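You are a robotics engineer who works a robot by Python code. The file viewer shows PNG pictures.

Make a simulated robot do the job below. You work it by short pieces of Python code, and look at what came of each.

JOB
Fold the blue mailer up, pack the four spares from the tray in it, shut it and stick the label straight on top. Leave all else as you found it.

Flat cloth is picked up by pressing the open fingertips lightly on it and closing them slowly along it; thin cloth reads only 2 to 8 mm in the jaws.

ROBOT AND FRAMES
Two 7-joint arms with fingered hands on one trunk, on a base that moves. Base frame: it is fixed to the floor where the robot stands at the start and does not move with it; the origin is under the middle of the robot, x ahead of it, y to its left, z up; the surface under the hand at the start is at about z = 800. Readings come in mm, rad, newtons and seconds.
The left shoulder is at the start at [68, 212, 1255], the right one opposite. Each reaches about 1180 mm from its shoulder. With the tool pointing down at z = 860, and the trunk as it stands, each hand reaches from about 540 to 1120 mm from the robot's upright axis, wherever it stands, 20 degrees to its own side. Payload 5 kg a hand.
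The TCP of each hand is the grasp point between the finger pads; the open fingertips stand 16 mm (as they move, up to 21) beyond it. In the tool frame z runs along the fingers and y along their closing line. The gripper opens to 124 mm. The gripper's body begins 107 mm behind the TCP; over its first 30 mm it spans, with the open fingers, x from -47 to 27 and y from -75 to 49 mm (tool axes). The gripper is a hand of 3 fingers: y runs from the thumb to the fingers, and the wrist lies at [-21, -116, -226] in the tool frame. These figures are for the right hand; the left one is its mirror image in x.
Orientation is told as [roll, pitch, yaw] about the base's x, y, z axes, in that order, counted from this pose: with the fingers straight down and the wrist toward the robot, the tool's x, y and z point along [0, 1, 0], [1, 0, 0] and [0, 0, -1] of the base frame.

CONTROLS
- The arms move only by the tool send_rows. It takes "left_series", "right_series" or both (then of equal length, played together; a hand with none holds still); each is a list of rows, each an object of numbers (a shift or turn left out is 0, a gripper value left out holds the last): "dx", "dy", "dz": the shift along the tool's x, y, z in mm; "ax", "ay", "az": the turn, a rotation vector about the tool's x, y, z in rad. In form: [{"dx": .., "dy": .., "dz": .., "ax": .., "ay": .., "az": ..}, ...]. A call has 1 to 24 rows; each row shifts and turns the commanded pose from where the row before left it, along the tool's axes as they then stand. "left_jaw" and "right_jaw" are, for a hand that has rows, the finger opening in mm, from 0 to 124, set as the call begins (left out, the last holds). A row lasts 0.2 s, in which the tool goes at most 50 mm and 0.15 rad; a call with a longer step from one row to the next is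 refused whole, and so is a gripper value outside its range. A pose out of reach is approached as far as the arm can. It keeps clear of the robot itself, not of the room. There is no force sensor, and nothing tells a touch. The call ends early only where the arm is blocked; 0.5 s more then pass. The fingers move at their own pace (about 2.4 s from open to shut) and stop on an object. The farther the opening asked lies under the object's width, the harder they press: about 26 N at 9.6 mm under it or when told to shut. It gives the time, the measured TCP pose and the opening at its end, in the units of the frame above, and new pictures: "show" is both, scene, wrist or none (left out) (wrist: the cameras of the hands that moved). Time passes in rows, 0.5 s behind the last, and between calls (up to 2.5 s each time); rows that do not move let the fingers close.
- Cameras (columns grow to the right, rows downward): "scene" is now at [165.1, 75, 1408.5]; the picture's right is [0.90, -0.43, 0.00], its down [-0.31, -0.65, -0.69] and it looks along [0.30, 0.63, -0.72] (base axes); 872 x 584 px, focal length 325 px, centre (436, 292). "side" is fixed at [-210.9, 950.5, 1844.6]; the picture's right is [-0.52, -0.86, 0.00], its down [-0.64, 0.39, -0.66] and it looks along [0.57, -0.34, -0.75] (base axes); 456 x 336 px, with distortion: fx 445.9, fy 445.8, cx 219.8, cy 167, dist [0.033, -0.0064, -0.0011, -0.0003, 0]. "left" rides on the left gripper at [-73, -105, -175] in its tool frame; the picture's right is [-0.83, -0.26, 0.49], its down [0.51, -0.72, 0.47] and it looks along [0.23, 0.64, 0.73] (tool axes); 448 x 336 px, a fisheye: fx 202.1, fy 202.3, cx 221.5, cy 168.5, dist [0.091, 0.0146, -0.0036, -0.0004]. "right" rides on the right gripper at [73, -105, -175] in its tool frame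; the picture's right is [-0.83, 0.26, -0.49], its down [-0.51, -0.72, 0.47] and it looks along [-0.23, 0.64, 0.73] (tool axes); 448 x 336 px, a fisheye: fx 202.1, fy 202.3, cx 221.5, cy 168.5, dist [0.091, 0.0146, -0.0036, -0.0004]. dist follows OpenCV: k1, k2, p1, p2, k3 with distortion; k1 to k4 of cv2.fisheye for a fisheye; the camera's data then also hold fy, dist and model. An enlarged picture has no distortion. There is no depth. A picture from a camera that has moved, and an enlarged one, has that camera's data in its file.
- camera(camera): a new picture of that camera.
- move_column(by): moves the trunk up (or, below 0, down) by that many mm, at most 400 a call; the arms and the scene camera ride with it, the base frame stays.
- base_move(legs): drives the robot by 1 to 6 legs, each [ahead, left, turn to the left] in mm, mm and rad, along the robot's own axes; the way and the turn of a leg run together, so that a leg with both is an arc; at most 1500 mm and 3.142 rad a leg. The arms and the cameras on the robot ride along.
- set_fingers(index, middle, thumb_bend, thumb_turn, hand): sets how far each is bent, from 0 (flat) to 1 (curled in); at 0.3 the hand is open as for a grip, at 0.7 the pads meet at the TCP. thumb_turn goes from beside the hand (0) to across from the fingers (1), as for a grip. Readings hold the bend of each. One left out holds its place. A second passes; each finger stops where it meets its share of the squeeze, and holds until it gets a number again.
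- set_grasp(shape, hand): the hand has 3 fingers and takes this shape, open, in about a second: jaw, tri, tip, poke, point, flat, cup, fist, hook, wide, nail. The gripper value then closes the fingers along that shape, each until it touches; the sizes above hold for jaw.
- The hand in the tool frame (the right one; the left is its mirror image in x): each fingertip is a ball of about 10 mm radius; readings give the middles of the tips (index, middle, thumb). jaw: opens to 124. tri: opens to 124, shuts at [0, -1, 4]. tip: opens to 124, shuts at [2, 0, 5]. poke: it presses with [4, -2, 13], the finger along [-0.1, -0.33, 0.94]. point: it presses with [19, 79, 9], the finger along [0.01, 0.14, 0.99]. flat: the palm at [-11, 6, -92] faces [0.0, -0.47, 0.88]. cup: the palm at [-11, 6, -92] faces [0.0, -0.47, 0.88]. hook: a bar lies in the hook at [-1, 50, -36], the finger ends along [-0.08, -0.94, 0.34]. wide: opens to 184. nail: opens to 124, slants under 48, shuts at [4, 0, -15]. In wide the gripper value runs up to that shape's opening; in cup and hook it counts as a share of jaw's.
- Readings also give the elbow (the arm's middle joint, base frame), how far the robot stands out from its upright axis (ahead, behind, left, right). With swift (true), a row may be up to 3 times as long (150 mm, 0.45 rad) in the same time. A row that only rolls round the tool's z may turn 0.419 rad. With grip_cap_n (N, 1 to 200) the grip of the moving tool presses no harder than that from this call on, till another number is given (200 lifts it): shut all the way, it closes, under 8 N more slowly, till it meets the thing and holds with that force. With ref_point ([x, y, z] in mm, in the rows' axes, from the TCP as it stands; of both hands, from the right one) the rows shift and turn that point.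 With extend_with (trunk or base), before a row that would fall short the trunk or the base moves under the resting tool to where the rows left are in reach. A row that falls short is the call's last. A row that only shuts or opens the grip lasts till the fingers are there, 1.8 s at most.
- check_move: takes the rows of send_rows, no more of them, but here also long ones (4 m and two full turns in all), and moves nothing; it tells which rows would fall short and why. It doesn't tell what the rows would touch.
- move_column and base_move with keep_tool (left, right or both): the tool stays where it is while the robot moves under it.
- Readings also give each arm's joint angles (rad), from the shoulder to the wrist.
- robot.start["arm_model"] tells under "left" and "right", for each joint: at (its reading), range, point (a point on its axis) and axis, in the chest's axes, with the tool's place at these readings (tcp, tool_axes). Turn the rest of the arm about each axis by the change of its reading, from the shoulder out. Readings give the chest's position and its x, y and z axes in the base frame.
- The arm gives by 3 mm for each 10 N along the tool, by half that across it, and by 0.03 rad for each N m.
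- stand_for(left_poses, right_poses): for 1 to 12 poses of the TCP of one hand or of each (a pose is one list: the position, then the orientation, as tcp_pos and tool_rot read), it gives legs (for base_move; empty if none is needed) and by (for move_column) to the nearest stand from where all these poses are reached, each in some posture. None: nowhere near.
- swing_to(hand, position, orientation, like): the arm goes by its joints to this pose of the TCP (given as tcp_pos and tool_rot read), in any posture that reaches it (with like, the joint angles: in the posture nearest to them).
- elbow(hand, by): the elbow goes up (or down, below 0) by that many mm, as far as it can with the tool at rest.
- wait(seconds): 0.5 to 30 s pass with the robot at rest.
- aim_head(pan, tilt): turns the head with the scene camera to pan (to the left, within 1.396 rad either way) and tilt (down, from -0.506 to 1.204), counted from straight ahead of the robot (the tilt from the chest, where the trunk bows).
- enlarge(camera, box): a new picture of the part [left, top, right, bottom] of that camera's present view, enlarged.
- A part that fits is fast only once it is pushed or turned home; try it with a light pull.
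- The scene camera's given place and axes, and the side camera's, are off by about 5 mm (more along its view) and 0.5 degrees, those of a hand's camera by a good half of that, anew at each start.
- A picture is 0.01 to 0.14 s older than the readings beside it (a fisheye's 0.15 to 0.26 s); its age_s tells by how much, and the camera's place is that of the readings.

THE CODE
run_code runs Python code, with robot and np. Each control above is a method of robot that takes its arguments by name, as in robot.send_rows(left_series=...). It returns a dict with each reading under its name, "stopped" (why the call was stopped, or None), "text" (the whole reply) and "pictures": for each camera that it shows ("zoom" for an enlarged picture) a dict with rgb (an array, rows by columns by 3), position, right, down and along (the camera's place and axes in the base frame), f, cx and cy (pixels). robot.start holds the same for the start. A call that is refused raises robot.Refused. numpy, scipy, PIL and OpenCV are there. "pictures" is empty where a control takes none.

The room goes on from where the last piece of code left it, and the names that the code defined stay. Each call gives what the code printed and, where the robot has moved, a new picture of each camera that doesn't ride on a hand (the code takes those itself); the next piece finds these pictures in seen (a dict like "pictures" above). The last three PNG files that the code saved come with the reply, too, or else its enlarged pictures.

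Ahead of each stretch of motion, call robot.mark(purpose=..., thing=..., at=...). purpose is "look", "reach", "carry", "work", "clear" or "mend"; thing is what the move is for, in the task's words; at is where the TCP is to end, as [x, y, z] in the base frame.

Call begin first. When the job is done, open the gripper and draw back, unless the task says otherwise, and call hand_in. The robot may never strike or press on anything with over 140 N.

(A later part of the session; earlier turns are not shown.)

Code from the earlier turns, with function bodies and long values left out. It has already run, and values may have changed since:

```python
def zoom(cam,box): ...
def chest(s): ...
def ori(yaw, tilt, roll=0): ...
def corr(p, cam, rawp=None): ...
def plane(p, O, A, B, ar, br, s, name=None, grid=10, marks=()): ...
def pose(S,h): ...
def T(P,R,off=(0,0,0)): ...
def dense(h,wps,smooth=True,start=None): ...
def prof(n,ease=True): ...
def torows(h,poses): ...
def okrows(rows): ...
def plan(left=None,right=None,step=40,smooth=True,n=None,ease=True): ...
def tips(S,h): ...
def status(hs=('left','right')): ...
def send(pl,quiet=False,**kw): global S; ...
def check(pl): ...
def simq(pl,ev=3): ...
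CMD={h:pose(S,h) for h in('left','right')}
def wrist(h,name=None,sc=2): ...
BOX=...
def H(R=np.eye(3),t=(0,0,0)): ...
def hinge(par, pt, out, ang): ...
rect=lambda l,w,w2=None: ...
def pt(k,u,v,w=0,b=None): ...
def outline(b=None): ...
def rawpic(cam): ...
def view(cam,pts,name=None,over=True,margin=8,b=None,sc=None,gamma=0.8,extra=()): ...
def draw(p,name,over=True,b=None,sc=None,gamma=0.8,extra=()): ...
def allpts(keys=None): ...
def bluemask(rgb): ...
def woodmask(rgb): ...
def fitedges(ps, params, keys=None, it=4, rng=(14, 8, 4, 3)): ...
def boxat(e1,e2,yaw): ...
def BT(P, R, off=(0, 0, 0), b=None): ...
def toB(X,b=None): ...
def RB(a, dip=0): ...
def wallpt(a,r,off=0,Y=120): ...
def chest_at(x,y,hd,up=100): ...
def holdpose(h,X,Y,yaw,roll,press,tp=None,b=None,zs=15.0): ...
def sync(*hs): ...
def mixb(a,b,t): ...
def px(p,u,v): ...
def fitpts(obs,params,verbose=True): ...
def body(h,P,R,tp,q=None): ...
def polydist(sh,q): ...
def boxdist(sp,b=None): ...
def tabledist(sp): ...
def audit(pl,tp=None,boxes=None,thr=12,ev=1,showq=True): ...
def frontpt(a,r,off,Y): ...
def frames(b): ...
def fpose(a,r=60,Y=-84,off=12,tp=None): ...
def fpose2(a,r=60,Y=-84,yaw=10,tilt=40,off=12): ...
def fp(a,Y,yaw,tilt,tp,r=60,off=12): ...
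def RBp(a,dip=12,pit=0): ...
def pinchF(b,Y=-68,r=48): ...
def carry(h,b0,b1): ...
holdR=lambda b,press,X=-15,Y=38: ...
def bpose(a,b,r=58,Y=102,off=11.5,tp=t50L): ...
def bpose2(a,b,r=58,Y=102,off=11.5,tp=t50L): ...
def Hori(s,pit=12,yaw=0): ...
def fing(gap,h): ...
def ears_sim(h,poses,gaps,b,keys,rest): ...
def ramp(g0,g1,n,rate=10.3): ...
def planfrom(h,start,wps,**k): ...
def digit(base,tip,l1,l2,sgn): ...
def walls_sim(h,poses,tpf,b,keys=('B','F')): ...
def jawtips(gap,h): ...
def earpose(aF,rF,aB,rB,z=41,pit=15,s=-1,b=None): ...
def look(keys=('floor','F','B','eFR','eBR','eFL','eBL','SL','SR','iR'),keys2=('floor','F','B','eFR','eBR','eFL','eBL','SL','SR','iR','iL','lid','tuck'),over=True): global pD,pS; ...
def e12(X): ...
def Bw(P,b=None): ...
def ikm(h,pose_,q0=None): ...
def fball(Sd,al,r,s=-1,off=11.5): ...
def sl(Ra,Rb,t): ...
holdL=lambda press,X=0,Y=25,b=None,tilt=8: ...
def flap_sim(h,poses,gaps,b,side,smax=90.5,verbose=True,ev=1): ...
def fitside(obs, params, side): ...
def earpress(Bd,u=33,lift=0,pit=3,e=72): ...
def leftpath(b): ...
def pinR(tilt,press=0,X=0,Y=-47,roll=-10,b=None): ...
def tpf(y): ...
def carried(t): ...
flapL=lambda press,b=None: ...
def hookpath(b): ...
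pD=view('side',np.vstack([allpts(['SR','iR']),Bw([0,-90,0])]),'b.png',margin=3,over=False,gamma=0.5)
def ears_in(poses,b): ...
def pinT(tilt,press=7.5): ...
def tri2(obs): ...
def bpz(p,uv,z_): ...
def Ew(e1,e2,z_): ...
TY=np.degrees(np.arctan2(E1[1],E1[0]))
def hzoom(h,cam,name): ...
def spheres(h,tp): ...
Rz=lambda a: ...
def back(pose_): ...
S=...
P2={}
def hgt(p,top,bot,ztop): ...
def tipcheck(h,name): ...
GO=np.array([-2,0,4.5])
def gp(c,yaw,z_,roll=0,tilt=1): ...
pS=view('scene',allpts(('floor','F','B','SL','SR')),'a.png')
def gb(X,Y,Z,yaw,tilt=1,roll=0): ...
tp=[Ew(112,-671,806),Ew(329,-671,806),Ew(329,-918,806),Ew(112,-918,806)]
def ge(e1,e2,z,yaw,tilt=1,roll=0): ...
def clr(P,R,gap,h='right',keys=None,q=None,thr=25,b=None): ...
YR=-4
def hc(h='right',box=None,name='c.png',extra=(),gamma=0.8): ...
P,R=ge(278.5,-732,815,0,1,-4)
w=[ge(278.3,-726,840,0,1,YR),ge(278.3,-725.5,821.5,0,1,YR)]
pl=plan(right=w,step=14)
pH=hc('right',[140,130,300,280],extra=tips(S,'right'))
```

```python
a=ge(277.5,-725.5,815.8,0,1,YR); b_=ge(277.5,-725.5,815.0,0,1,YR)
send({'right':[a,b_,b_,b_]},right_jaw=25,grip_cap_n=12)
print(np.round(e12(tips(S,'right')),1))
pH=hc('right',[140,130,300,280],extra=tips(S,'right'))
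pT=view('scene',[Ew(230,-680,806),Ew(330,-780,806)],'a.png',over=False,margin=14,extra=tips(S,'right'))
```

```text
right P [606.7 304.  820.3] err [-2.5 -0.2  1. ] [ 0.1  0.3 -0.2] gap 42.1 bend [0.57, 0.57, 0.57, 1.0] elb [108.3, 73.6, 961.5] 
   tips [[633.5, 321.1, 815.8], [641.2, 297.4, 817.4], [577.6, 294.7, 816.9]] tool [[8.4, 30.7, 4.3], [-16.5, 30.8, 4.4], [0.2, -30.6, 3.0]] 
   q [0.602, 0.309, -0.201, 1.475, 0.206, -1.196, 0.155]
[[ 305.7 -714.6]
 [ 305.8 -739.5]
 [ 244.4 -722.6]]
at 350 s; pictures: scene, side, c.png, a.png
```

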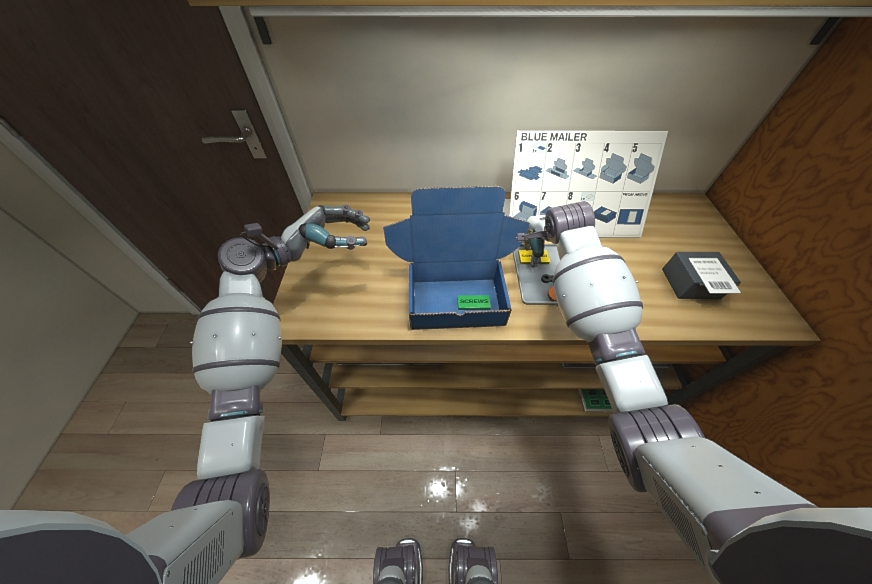

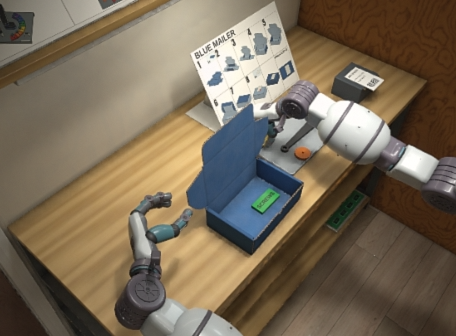

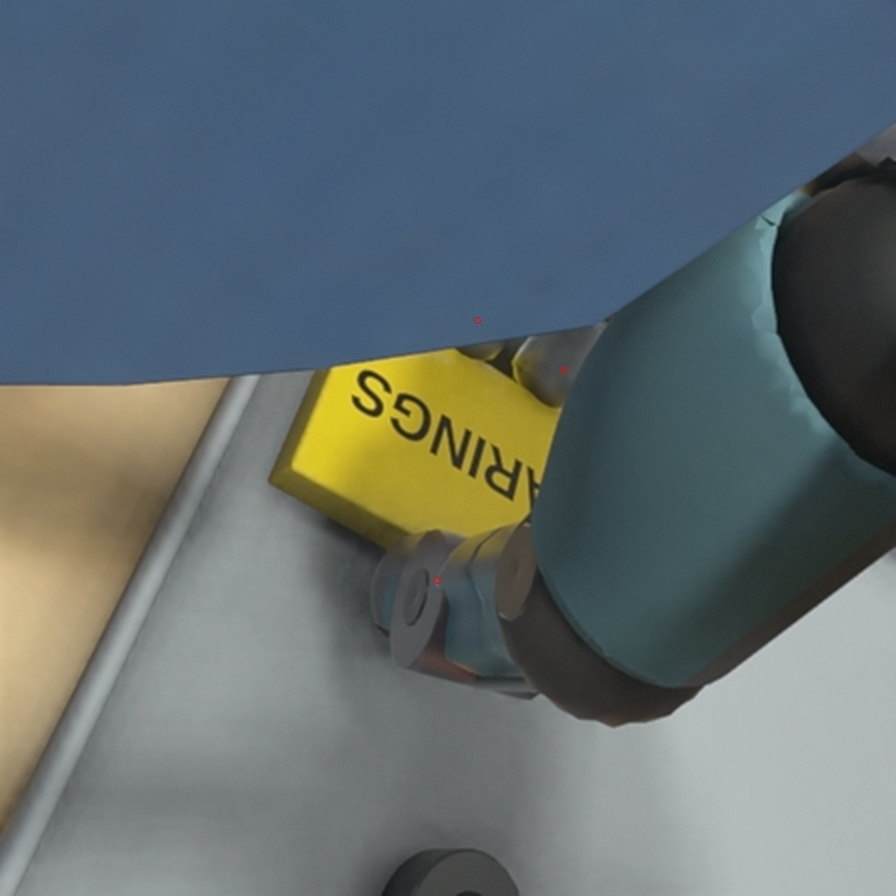

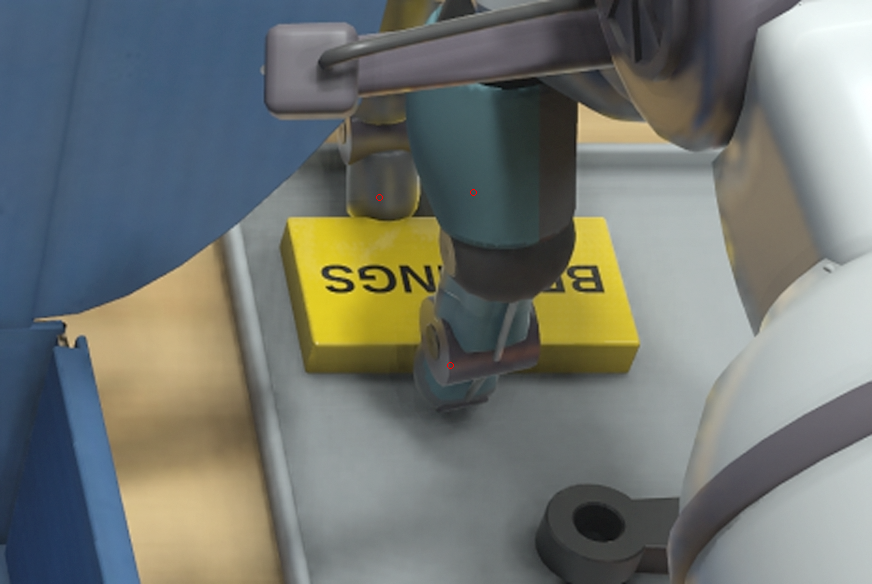

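```python
for tl in(1,3,5):
  for Y in(36,39): print(tl,Y,clr(*gb(20,Y,16,90,tl,-5),48)[0], toB((lambda P,R:P+jawtips(48,'right')@R.T)(*gb(20,Y,16,90,tl,-5))).round().tolist())
P0,Rr=CMD['right']; c0=toB(P0+Rr@GO); print(c0)
y0=TY-BOX['yaw']
w=[gb(c0[0]-3,c0[1]-1,c0[2]+34,y0,1,YR),gb(95,-262,95,8,1,YR),gb(15,-225,126,32,1,YR),gb(2,-90,132,66,2,-5),gb(17,24,118,88,4,-5),gb(20,39,72,90,4,-5),gb(20,39,16.5,90,4,-5)]
pl=plan(right=w,step=32)
audit(pl,thr=16); check(pl)
for p in pl['right']: print(toB(p[0]+p[1]@GO).round(),end=' ')
```

```text
1 36 {'floor': (3, 'index'), 'SL': (11, 'middle'), 'iL': (5, 'middle')} [[10.0, 70.0, 15.0], [34.0, 70.0, 17.0], [18.0, 1.0, 17.0]]
1 39 {'floor': (3, 'index'), 'SL': (8, 'middle'), 'iL': (2, 'middle')} [[10.0, 73.0, 15.0], [34.0, 73.0, 17.0], [18.0, 4.0, 17.0]]
3 36 {'floor': (2, 'thumb'), 'SL': (12, 'middle'), 'iL': (6, 'middle')} [[10.0, 70.0, 17.0], [34.0, 70.0, 18.0], [18.0, 1.0, 16.0]]
3 39 {'floor': (2, 'thumb'), 'SL': (9, 'middle'), 'iL': (3, 'middle')} [[10.0, 73.0, 17.0], [34.0, 73.0, 18.0], [18.0, 4.0, 16.0]]
5 36 {'floor': (1, 'thumb'), 'SL': (14, 'middle'), 'iL': (8, 'middle'), 'lid': (24, 'wrist'), 'tuck': (24, 'wrist')} [[9.0, 70.0, 18.0], [34.0, 70.0, 19.0], [18.0, 2.0, 14.0]]
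5 39 {'floor': (1, 'thumb'), 'SL': (11, 'middle'), 'iL': (5, 'middle'), 'lid': (24, 'wrist'), 'tuck': (24, 'wrist')} [[9.0, 73.0, 18.0], [34.0, 73.0, 19.0], [18.0, 5.0, 14.0]]
[ 154.1 -238.1   14.5]
17 r tL 14 middle; r iL 14 middle
18 r table 15 thumb; r floor 13 thumb; r eBL 9 middle; r SL 11 middle; r tL 6 middle; r iL 5 middle
19 r table 5 thumb; r floor 2 thumb; r eBL 9 middle; r SL 11 middle; r tL 10 middle; r iL 5 middle
right q end [ 0.67  0.33 -0.55  1.53  1.12 -1.38 -1.12] min margin 0.51 j 6 elb [124.  83. 975.]
20 rows: every row is in reach
right fingertips at the last pose, as now bent (base frame): [[368.0, 542.0, 818.0], [391.0, 551.0, 822.0], [397.0, 487.0, 817.0]]
[ 153. -238.   30.] [ 149. -240.   54.] [ 123. -255.   78.] [  94. -262.   95.] [  71. -253.  107.] [  46. -241.  117.] [  24. -230.  124.] [  10. -220.  127.] [   2. -201.  129.] [  -1. -175.  130.] [  -1. -143.  131.] [   1. -111.  132.] [  3. -80. 132.] [  7. -41. 130.] [ 13.  -3. 125.] [ 17.  24. 118.] [20. 37. 88.] [20. 39. 52.] [20. 39. 27.] [20. 39. 16.]
at 350 s; pictures: scene, side
```

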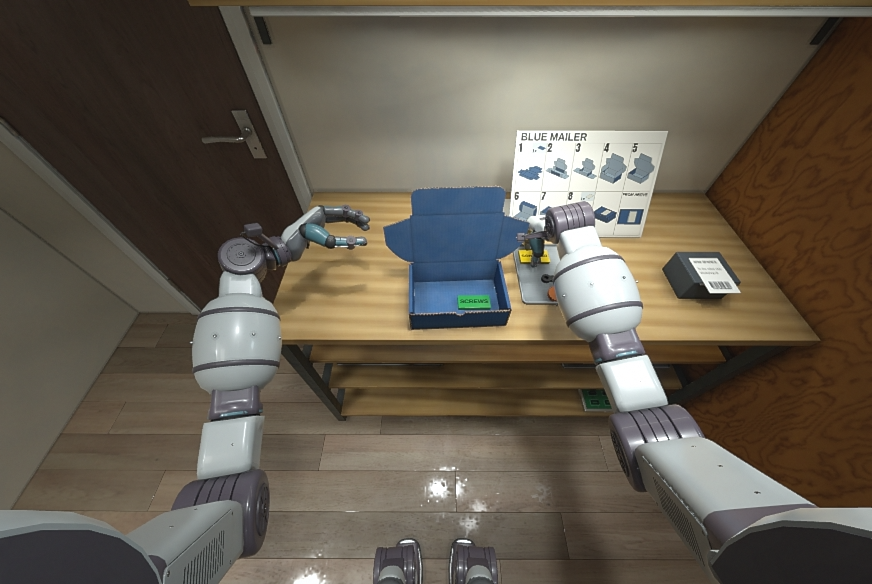

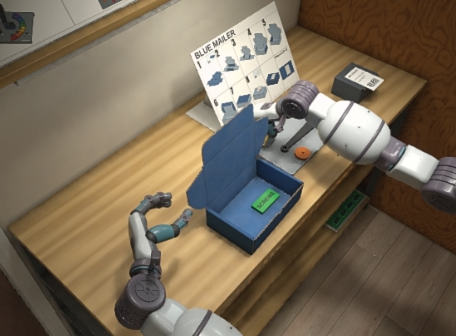

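```python
w=[gb(c0[0]-3,c0[1]-1,c0[2]+34,y0,1,YR),gb(95,-262,95,8,1,YR),gb(20,-215,126,32,1,YR),gb(4,-90,132,66,2,-5),gb(17,20,118,88,4,-5),gb(20,33,72,90,4,-5),gb(20,38,16.3,90,4,-5)]
pl=plan(right=w,step=30)
audit(pl,thr=12)
robot.mark(purpose='carry',thing='spare (yellow box of bearings)',at=[float(x) for x in w[-1][0]])
send(pl)
look()
pH=hc('right')
```

```text
6 r dR 12 index
7 r dR 12 middle
8 r dR 11 middle
20 r floor 11 thumb; r eBL 11 middle; r tL 7 middle; r iL 6 middle
21 r table 4 thumb; r floor 2 thumb; r eBL 10 middle; r SL 12 middle; r tL 11 middle; r iL 6 middle
right q end [ 0.67  0.33 -0.55  1.53  1.12 -1.38 -1.12] min margin 0.51 j 6 elb [124.  83. 974.]
right P [387.4 516.9 821.8] err [-0.5  1.9  0.7] [ 0.   0.  -0.3] gap 40.5 bend [0.57, 0.57, 0.57, 1.0] elb [126.1, 81.2, 972.7] 
   tips [[369.3, 543.3, 818.9], [392.7, 551.2, 820.3], [398.7, 488.5, 816.6]] tool [[8.4, 30.7, 4.3], [-16.3, 30.3, 5.1], [-0.7, -30.8, 3.1]] 
   q [0.668, 0.333, -0.555, 1.534, 1.122, -1.374, -1.107]
L [[111.0, 217.0, 202.0], [112.0, 222.0, 179.0], [47.0, 220.0, 194.0]] R [[10.0, 71.0, 18.0], [35.0, 70.0, 20.0], [19.0, 9.0, 16.0]]
at 355 s; pictures: scene, side, a.png, b.png, c.png
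```

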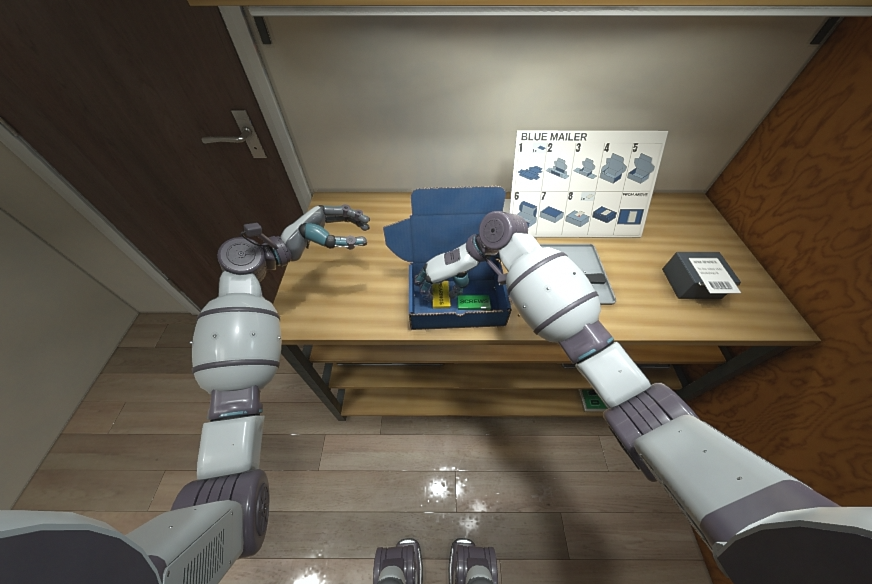

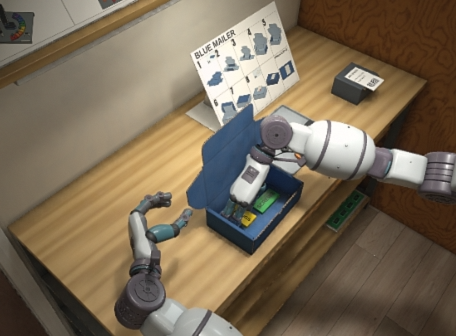

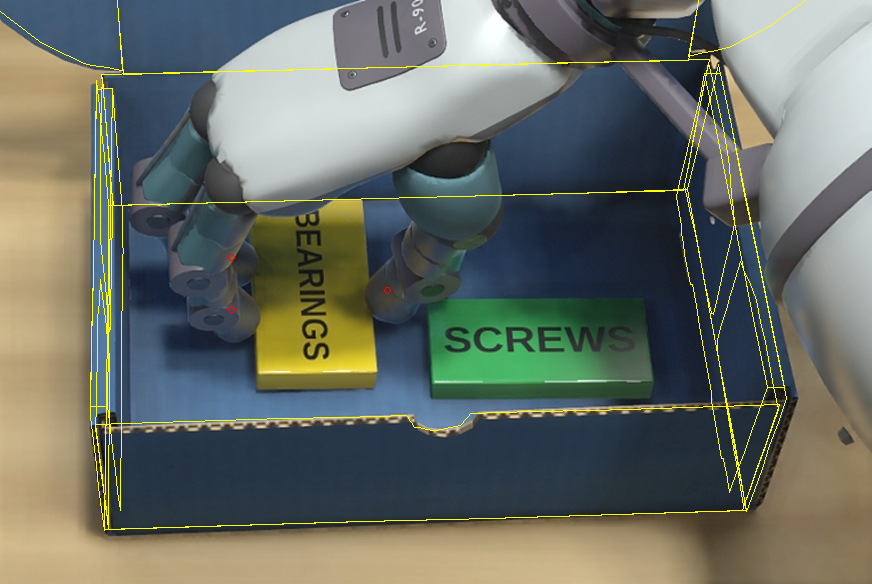

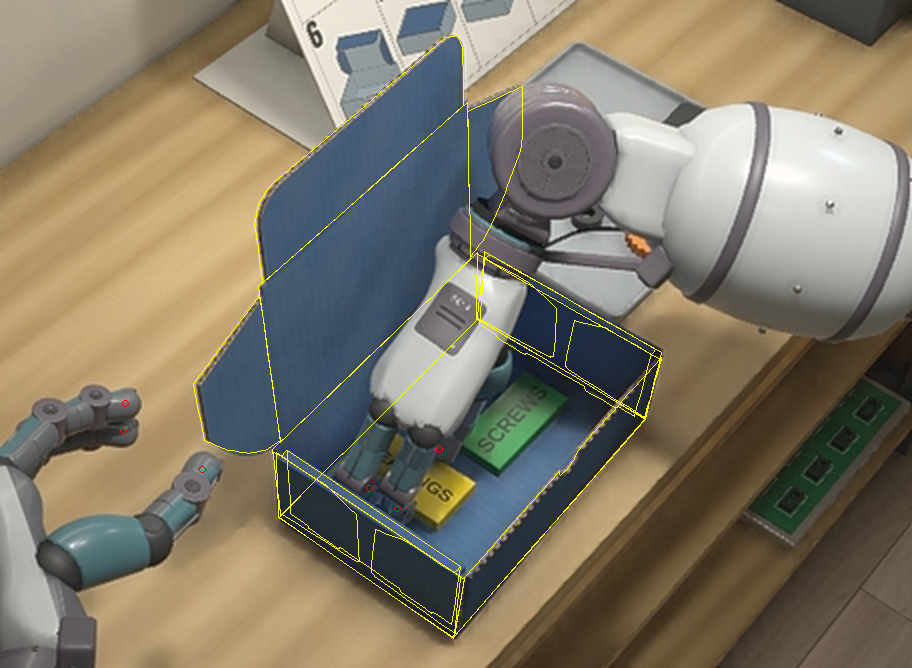

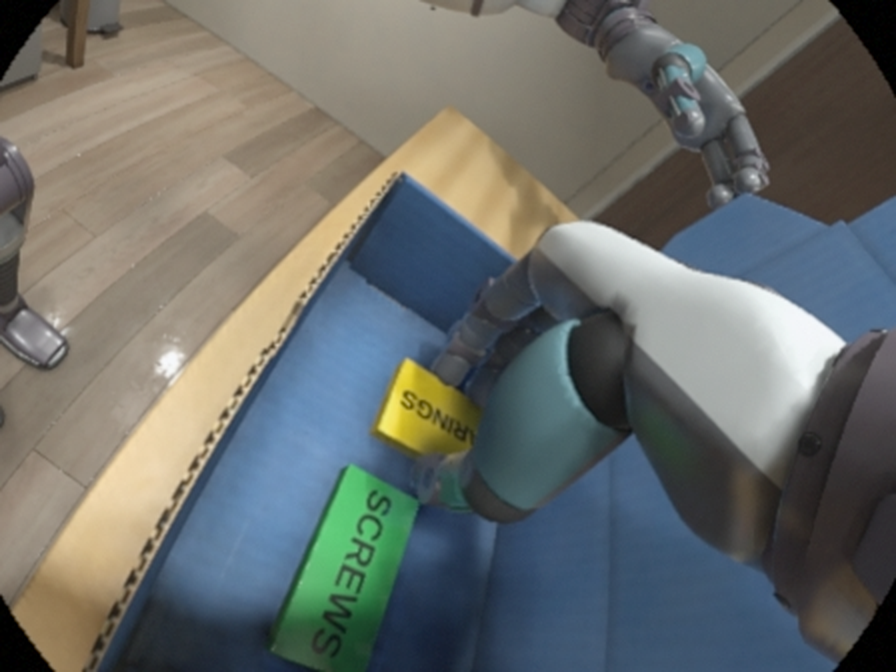

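```python
a=gb(20,36.5,14.8,90,4,-5)
w=[gb(20,35,80,90,4,-5),gb(17,0,122,90,3,-5),gb(15,-170,122,89,2,-6),ge(146,-765,868,90,1,-6)]
pl={'right':[a,a]+planfrom('right',a,w,step=38)}
audit(pl,tp={'right':jawtips(48,'right')},thr=16); check(pl)
print(clr(*ge(143,-767,815,90,1,-6),70))
for X in(36,42):
  for roll in(-6,-9): print(X,roll,clr(*gb(X,36,27,90,2,roll),58)[0])
```

```text
0 r table 3 thumb; r floor 0 thumb; r eBL 11 middle; r SL 13 middle; r tL 12 middle; r iL 7 middle
1 r table 3 thumb; r floor 0 thumb; r eBL 11 middle; r SL 13 middle; r tL 12 middle; r iL 7 middle
2 r eBL 12 middle; r SL 13 middle; r tL 7 middle; r iL 7 middle
right q end [ 0.64  0.67 -0.3   1.48  1.38 -1.53 -1.38] min margin 0.45 j 6 elb [ 131.  -76. 1038.]
13 rows: every row is in reach
right fingertips at the last pose, as now bent (base frame): [[476.0, 249.0, 867.0], [499.0, 257.0, 870.0], [504.0, 194.0, 869.0]]
({}, array([ 0.61,  0.66, -0.34,  1.41,  1.38, -1.46, -1.45]), np.float64(0.0))
36 -6 {'floor': (13, 'thumb'), 'B': (18, 'middle'), 'SL': (8, 'middle'), 'iL': (2, 'middle'), 'lid': (15, 'wrist'), 'tuck': (15, 'wrist'), 'dR': (24, 'wrist')}
36 -9 {'floor': (13, 'thumb'), 'B': (18, 'middle'), 'SL': (8, 'middle'), 'iL': (2, 'middle'), 'lid': (24, 'wrist')}
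42 -6 {'floor': (13, 'thumb'), 'B': (12, 'middle'), 'SL': (8, 'middle'), 'iL': (2, 'middle'), 'lid': (9, 'wrist'), 'tuck': (9, 'wrist'), 'dL': (21, 'middle'), 'dR': (19, 'wrist')}
42 -9 {'floor': (13, 'thumb'), 'B': (12, 'middle'), 'SL': (8, 'middle'), 'iL': (2, 'middle'), 'lid': (18, 'wrist'), 'tuck': (20, 'wrist'), 'dL': (24, 'middle')}
at 355 s; pictures: scene, side
```

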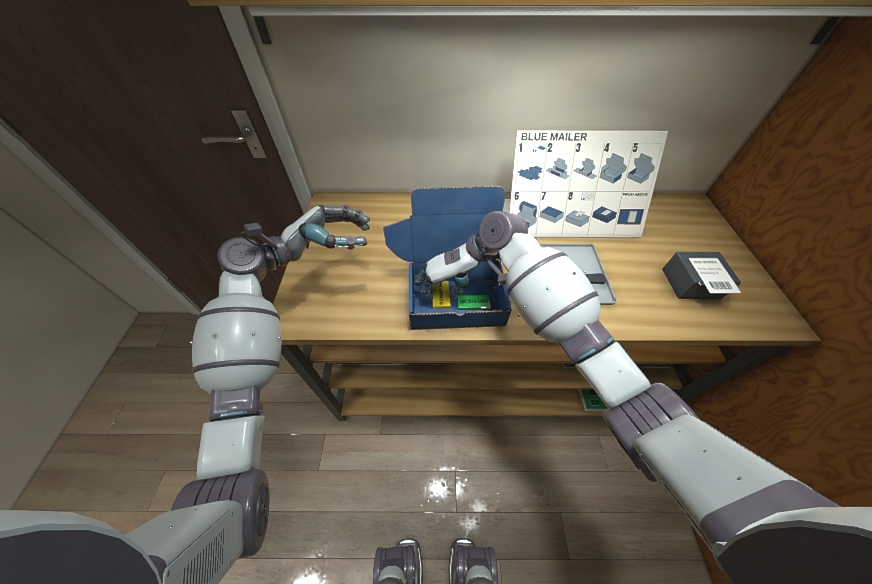

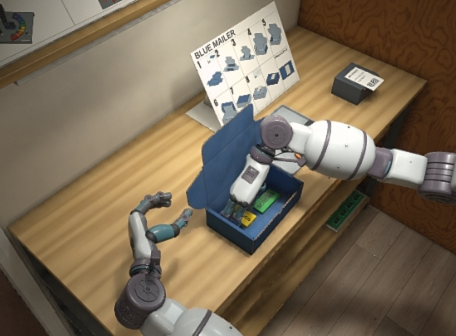

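```python
robot.mark(purpose='reach',thing='spare (orange gear)',at=[float(x) for x in w[-1][0]])
send(pl,right_jaw=48)
look()
pH=hc('right',[110,120,310,290],extra=[P2[k] for k in('gear','ring')]+list(tips(S,'right')))
```

```text
right P [492.9 224.9 872.9] err [-1.7  1.5  0.6] [ 0.3  0.2 -0. ] gap 47.1 bend [0.54, 0.54, 0.55, 1.0] elb [130.2, -75.3, 1038.8] 
   tips [[474.2, 254.6, 867.9], [497.9, 262.0, 869.7], [503.7, 192.7, 868.4]] tool [[9.2, 33.9, 4.9], [-15.7, 33.7, 5.6], [0.0, -34.1, 3.7]] 
   q [0.634, 0.67, -0.295, 1.484, 1.381, -1.536, -1.377]
L [[111.0, 217.0, 202.0], [112.0, 222.0, 179.0], [46.0, 220.0, 194.0]] R [[10.0, -237.0, 67.0], [35.0, -238.0, 69.0], [17.0, -305.0, 68.0]]
at 358 s; pictures: scene, side, a.png, b.png, c.png
```

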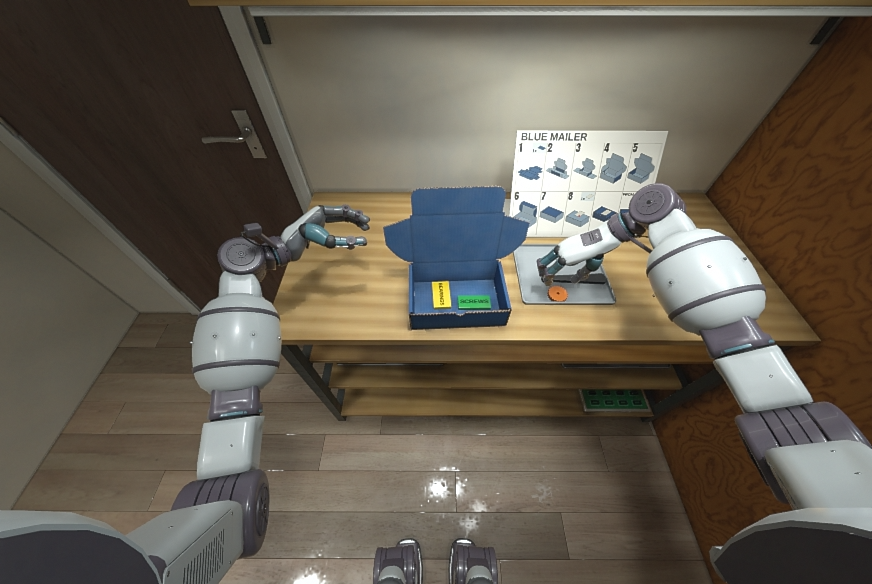

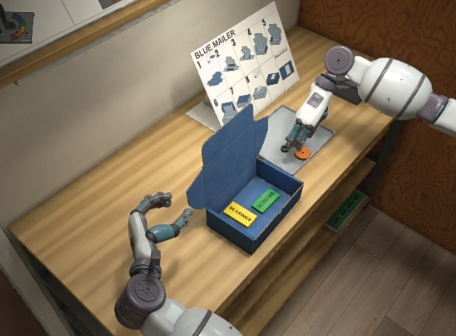

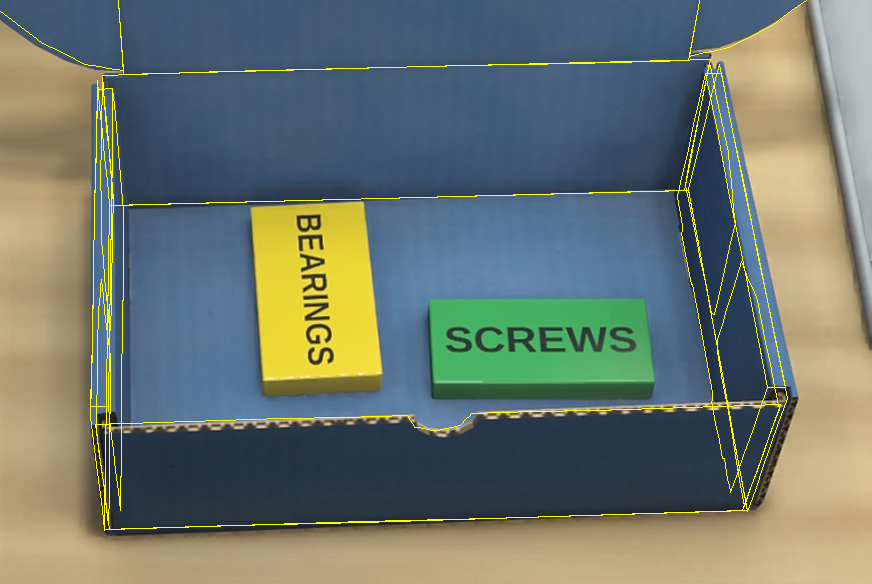

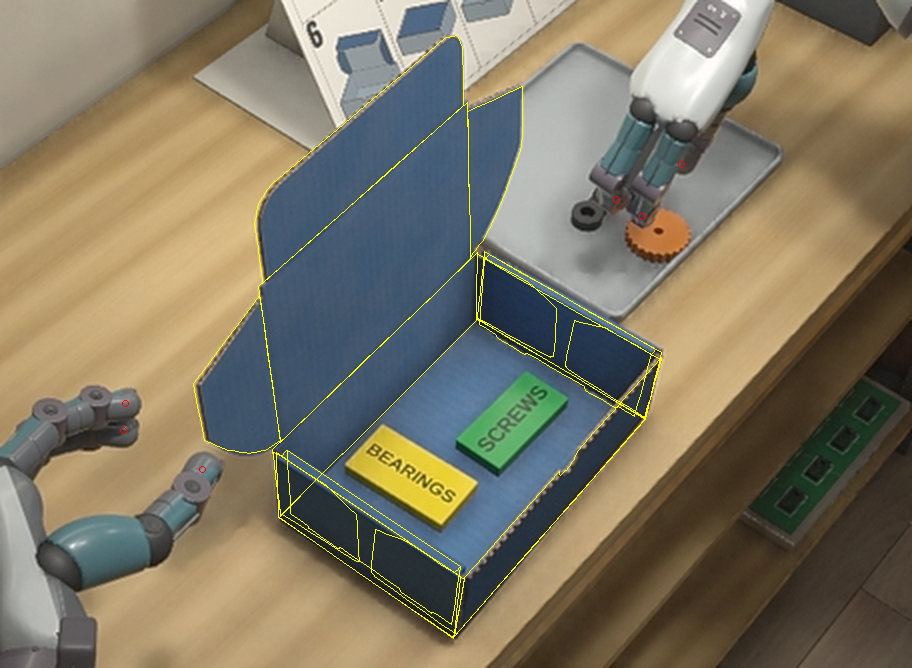

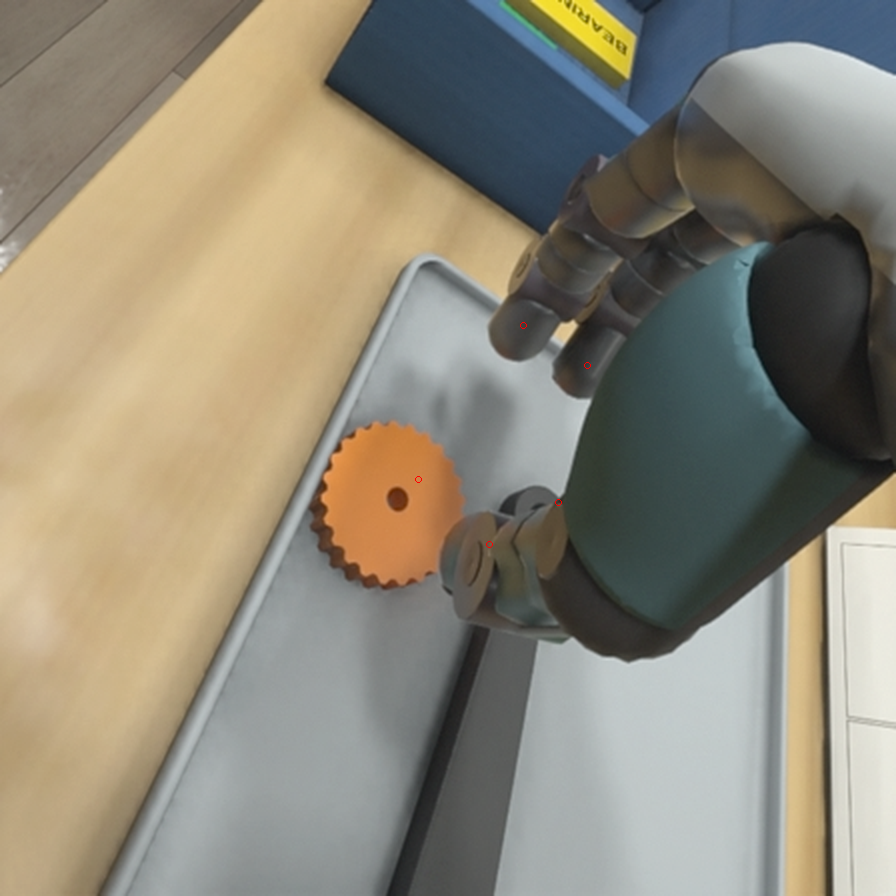

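```python
for z_ in(814,816.5): print(z_,'hand',e12(bpz(pH,(398,499),z_)).round(1),'side',e12(bpz(pD,(658,231),z_)).round(1))
X,r=tri2([(pH,(398,499)),(pD,(658,231))]); print(e12(X).round(1),X[2].round(1),r)
print('yellow',[toB(bpz(pS,uv,815)).round(1) for uv in((251,207),(364,202),(382,375),(262,381))])
pT=view('scene',[Ew(110,-700,806),Ew(220,-850,806)],'a.png',over=False,margin=10,extra=list(tips(S,'right'))+[X])
print(e12(tips(S,'right')).round(1))
```

```text
814 hand [[ 136.5 -773.7]] side [[ 139.3 -772.2]]
816.5 hand [[ 135.5 -774.9]] side [[ 138.2 -770. ]]
[[ 138.4 -772.9]] 812.8 1.3319846658053665
yellow [array([63.7, 61.7, 14.5]), array([64.8, 15.8, 14.5]), array([-20.1,  13.7,  14.5]), array([-21.3,  59.7,  14.5])]
[[ 133.7 -729.2]
 [ 158.6 -729.4]
 [ 142.9 -797.2]]
at 358 s; pictures: a.png
```

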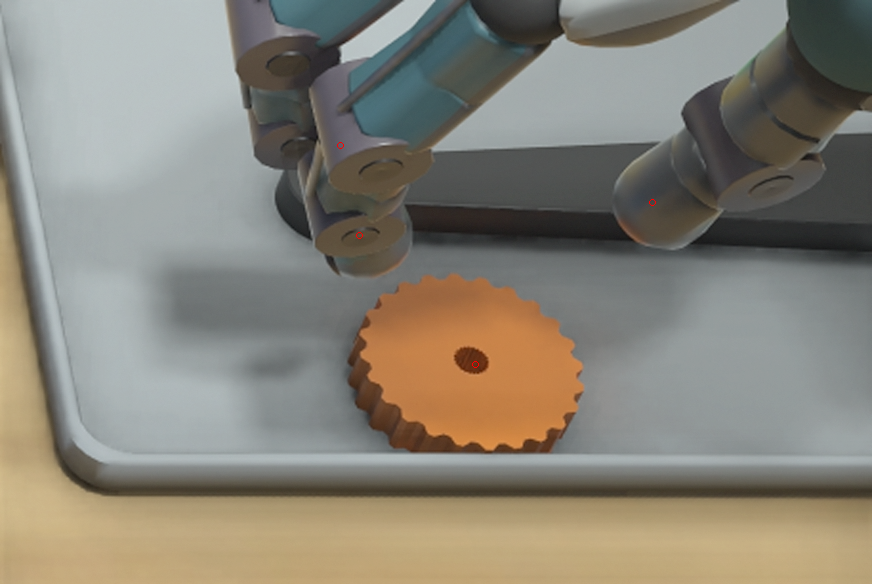

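```python
w=[ge(141,-773.5,838,90,1,-4),ge(140.7,-774,815.0,90,1,-4)]
pl=plan(right=w,step=14)
robot.mark(purpose='reach',thing='spare (orange gear)',at=[float(x) for x in w[-1][0]])
ok=send(pl,right_jaw=66)
t_=tips(S,'right'); print(e12(t_).round(1))
pH=hc('right',[140,130,300,280],'b.png',extra=t_)
if ok and t_[:,2].min()<817.5:
    send({'right':[CMD['right']]},right_jaw=30,grip_cap_n=12)
    print(e12(tips(S,'right')).round(1))
pH=hc('right',[140,130,300,280],extra=tips(S,'right'))
pT=view('scene',[Ew(110,-700,806),Ew(220,-850,806)],'a.png',over=False,margin=10,extra=list(tips(S,'right')))
```

```text
right P [489.1 213.6 820.8] err [-3.3  0.3  1.5] [ 0.2 -0.1  0.2] gap 64.4 bend [0.49, 0.49, 0.49, 1.0] elb [122.7, -68.9, 1028.5] 
   tips [[468.5, 251.0, 815.7], [491.9, 258.7, 817.1], [503.3, 171.9, 816.2]] tool [[8.4, 41.8, 5.3], [-16.3, 41.9, 5.7], [-0.3, -44.1, 3.8]] 
   q [0.614, 0.653, -0.316, 1.391, 1.367, -1.508, -1.449]
[[ 127.2 -730.9]
 [ 151.8 -730.7]
 [ 136.1 -816.8]]
right P [489.5 213.1 820.7] err [-2.9 -0.2  1.4] [ 0.1 -0.3  0.1] gap 39.6 bend [0.59, 0.59, 0.57, 1.0] elb [122.7, -68.9, 1028.5] 
   tips [[472.6, 235.9, 815.0], [496.7, 243.5, 817.5], [501.2, 182.3, 817.3]] tool [[9.5, 26.8, 5.5], [-15.9, 26.6, 4.9], [-1.4, -33.0, 2.9]] 
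   q [0.614, 0.653, -0.316, 1.393, 1.367, -1.508, -1.449]
[[ 126.4 -746.5]
 [ 151.7 -746.6]
 [ 137.3 -806.3]]
at 361 s; pictures: scene, side, b.png, c.png, a.png
```

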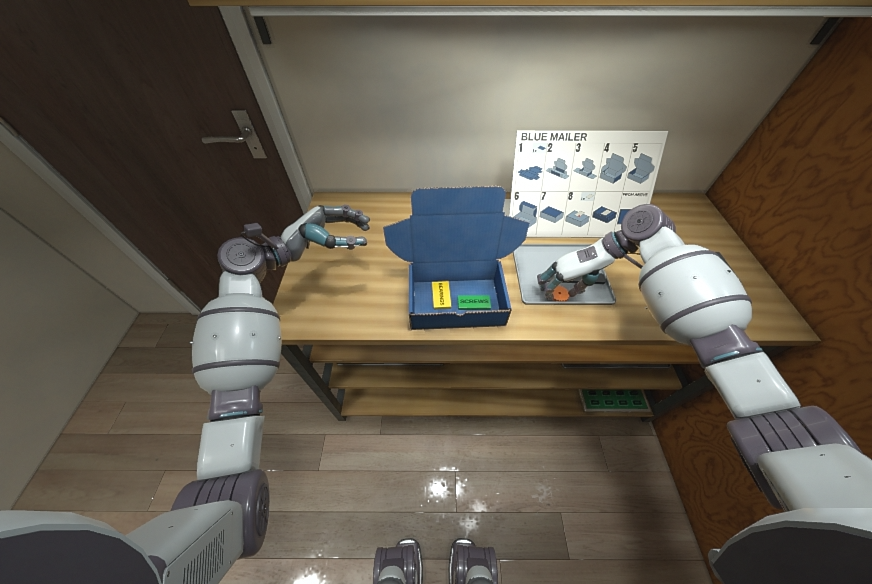

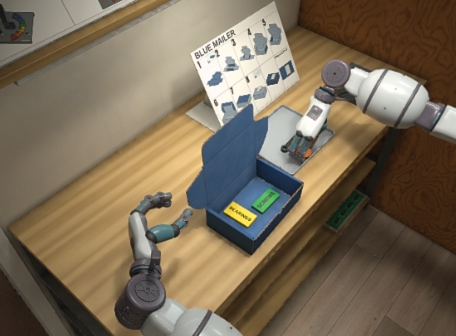

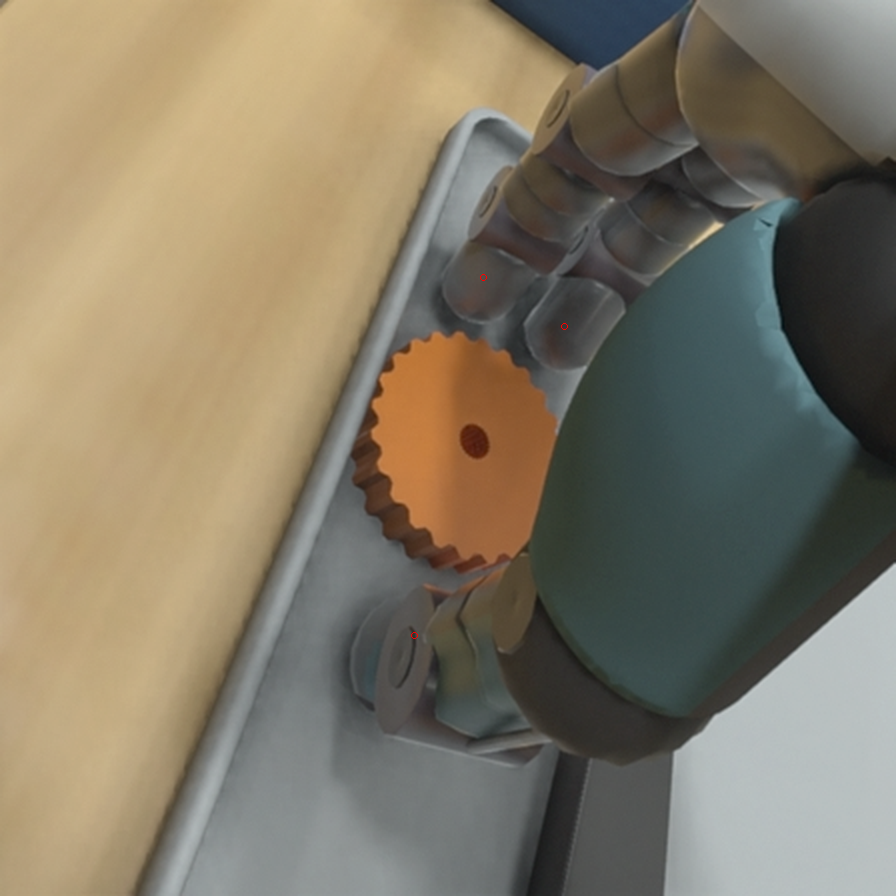

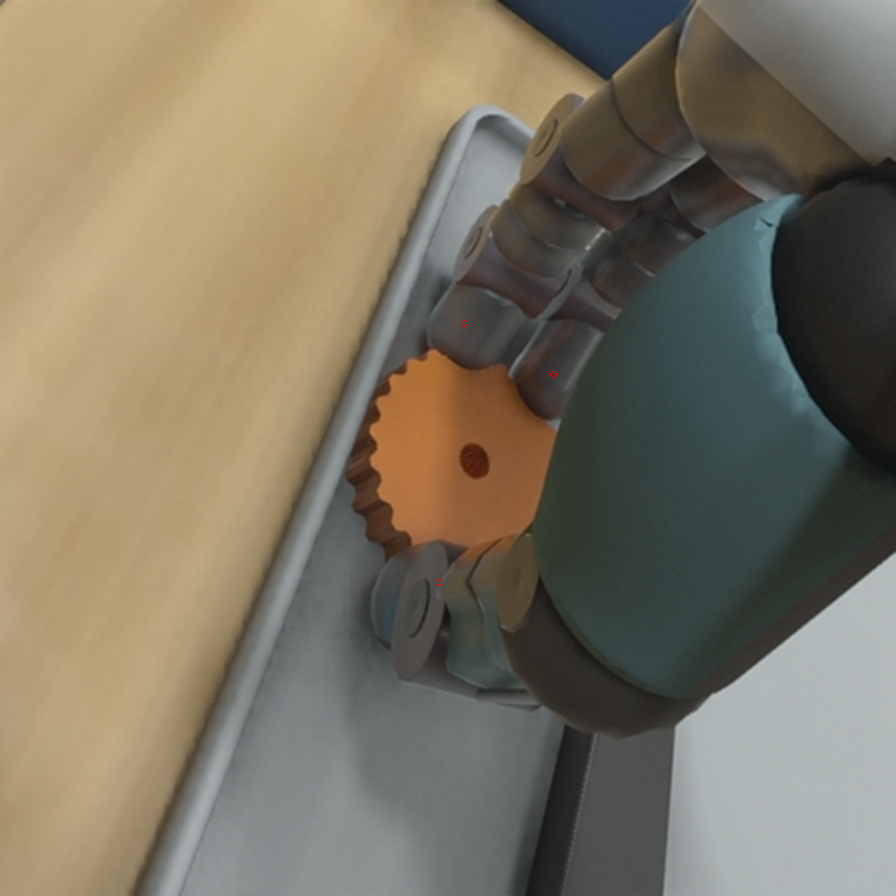

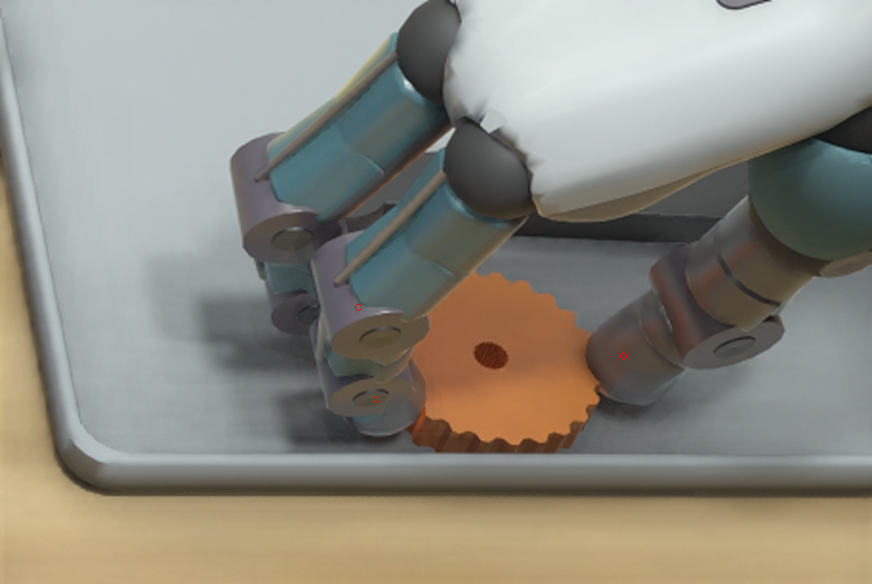

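```python
P0,Rr=CMD['right']; c0=toB(P0+Rr@GO); print(c0)
y0=TY+90-BOX['yaw']
w=[gb(c0[0]+2,c0[1],c0[2]+30,y0,1,-4),gb(20,-215,108,89,2,-6),gb(25,-110,128,90,3,-7),gb(34,15,115,90,4,-7),gb(37,32,72,90,4,-7),gb(37,35,26,90,4,-7)]
pl=plan(right=w,step=27)
audit(pl,thr=12); print(len(pl['right']))
robot.mark(purpose='carry',thing='spare (orange gear)',at=[float(x) for x in w[-1][0]])
```

```text
[  15.63 -281.61   14.5 ]
16 r floor 12 thumb
right q end [ 0.69  0.33 -0.55  1.52  1.12 -1.36 -1.13] min margin 0.44 j 6 elb [134.  84. 980.]
17
at 361 s; pictures: none, as the robot has not moved
```

```python
send(pl)
look()
pH=hc('right')
```

```text
right P [404.1 517.7 832.3] err [-0.6 -0.2  1.6] [-0.1 -0.  -0.1] gap 29.2 bend [0.61, 0.6, 0.61, 1.0] elb [131.6, 84.2, 979.7] 
   tips [[389.1, 538.1, 827.4], [411.3, 547.4, 831.4], [413.9, 493.9, 826.8]] tool [[7.7, 23.9, 5.6], [-16.6, 25.2, 4.6], [-0.5, -26.0, 3.9]] 
   q [0.689, 0.332, -0.552, 1.522, 1.119, -1.365, -1.129]
L [[111.0, 217.0, 202.0], [112.0, 222.0, 179.0], [46.0, 220.0, 194.0]] R [[27.0, 59.0, 27.0], [51.0, 60.0, 31.0], [35.0, 9.0, 26.0]]
at 365 s; pictures: scene, side, a.png, b.png, c.png
```

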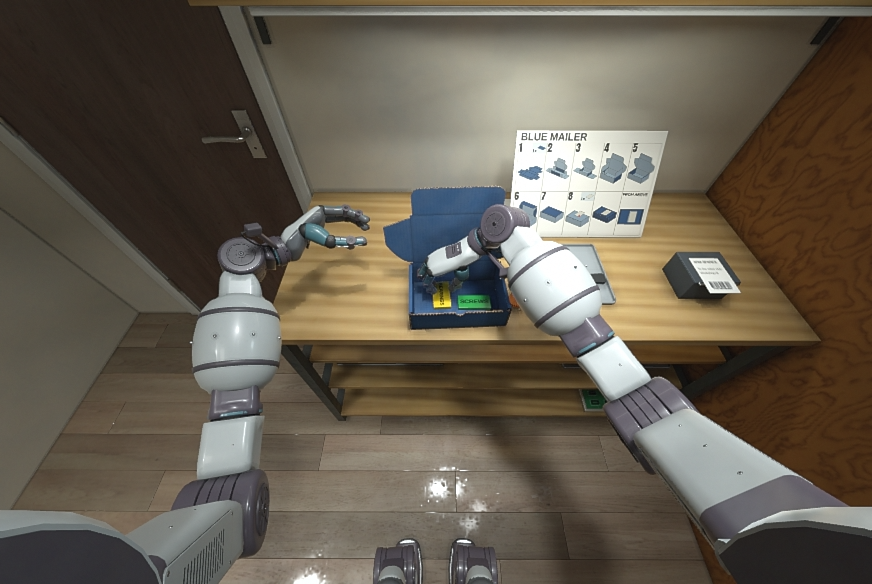

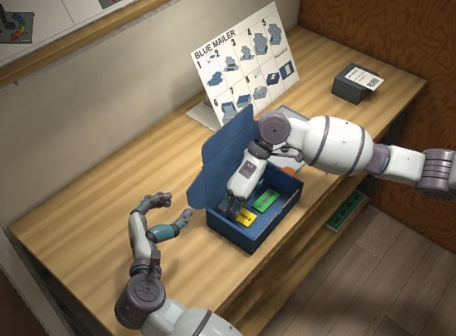

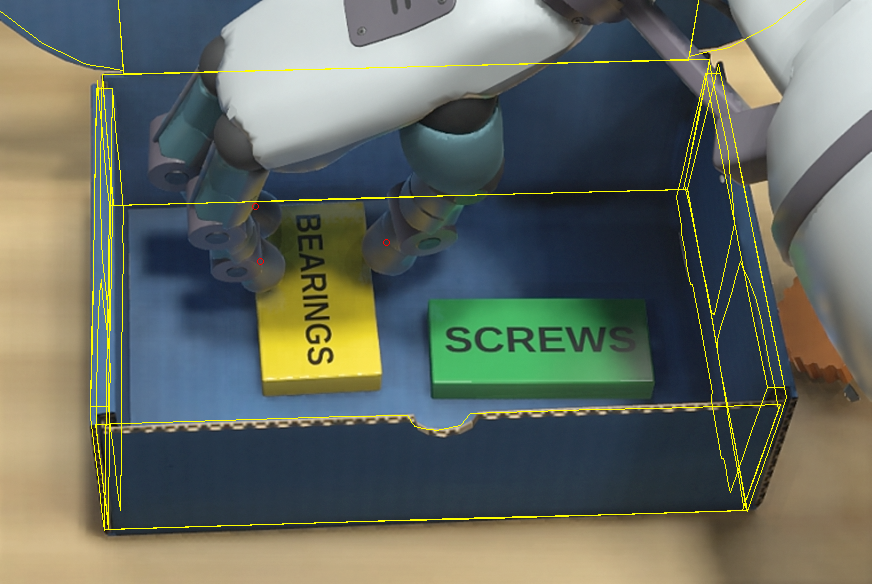

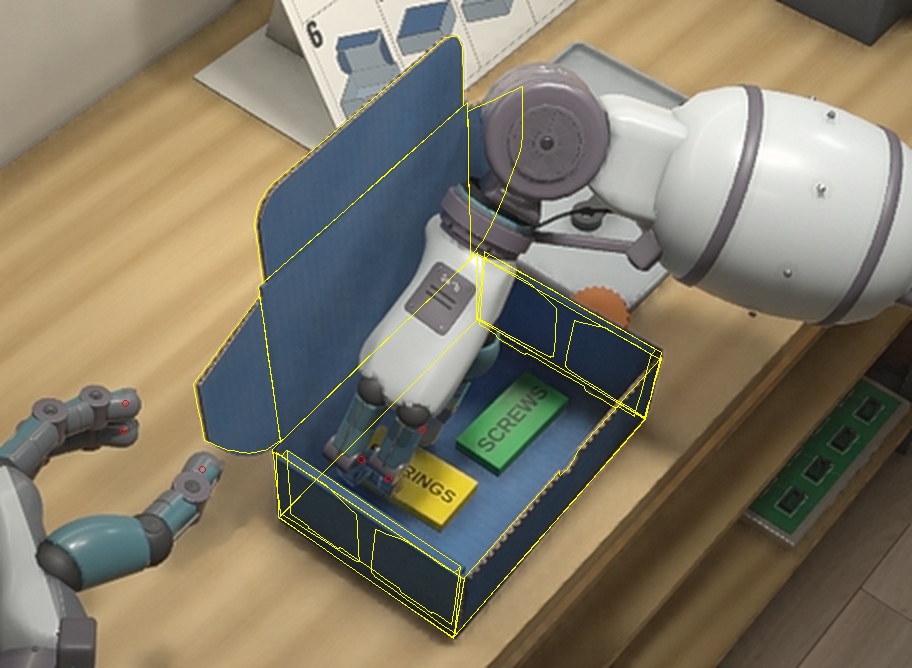

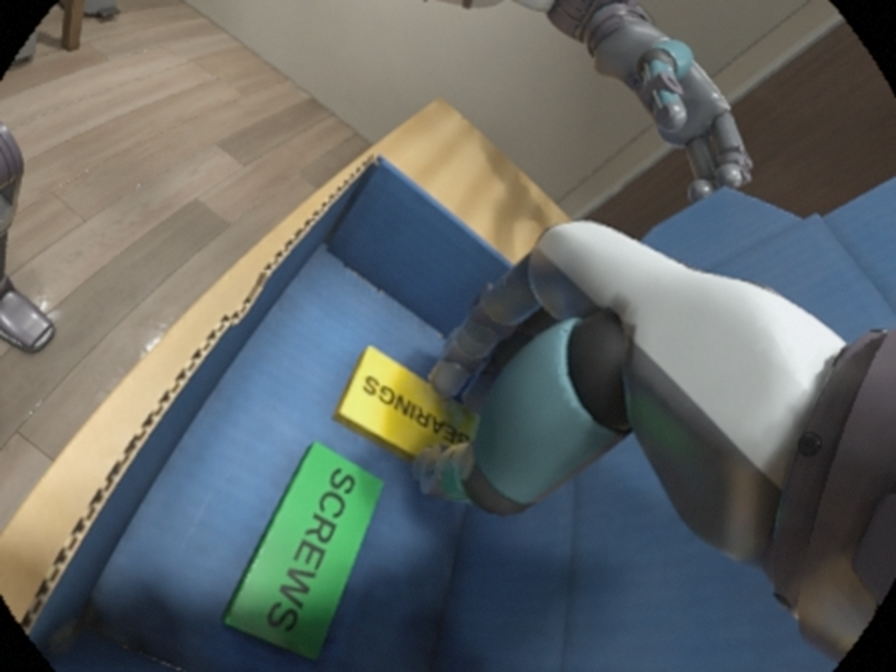

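```python
G0=Ew(125,-650,810)
pT=view('scene',[G0],'a.png',over=False,margin=22)
pT2=view('side',[G0],'b.png',over=False,margin=22)
```

```text
at 365 s; pictures: a.png, b.png
```

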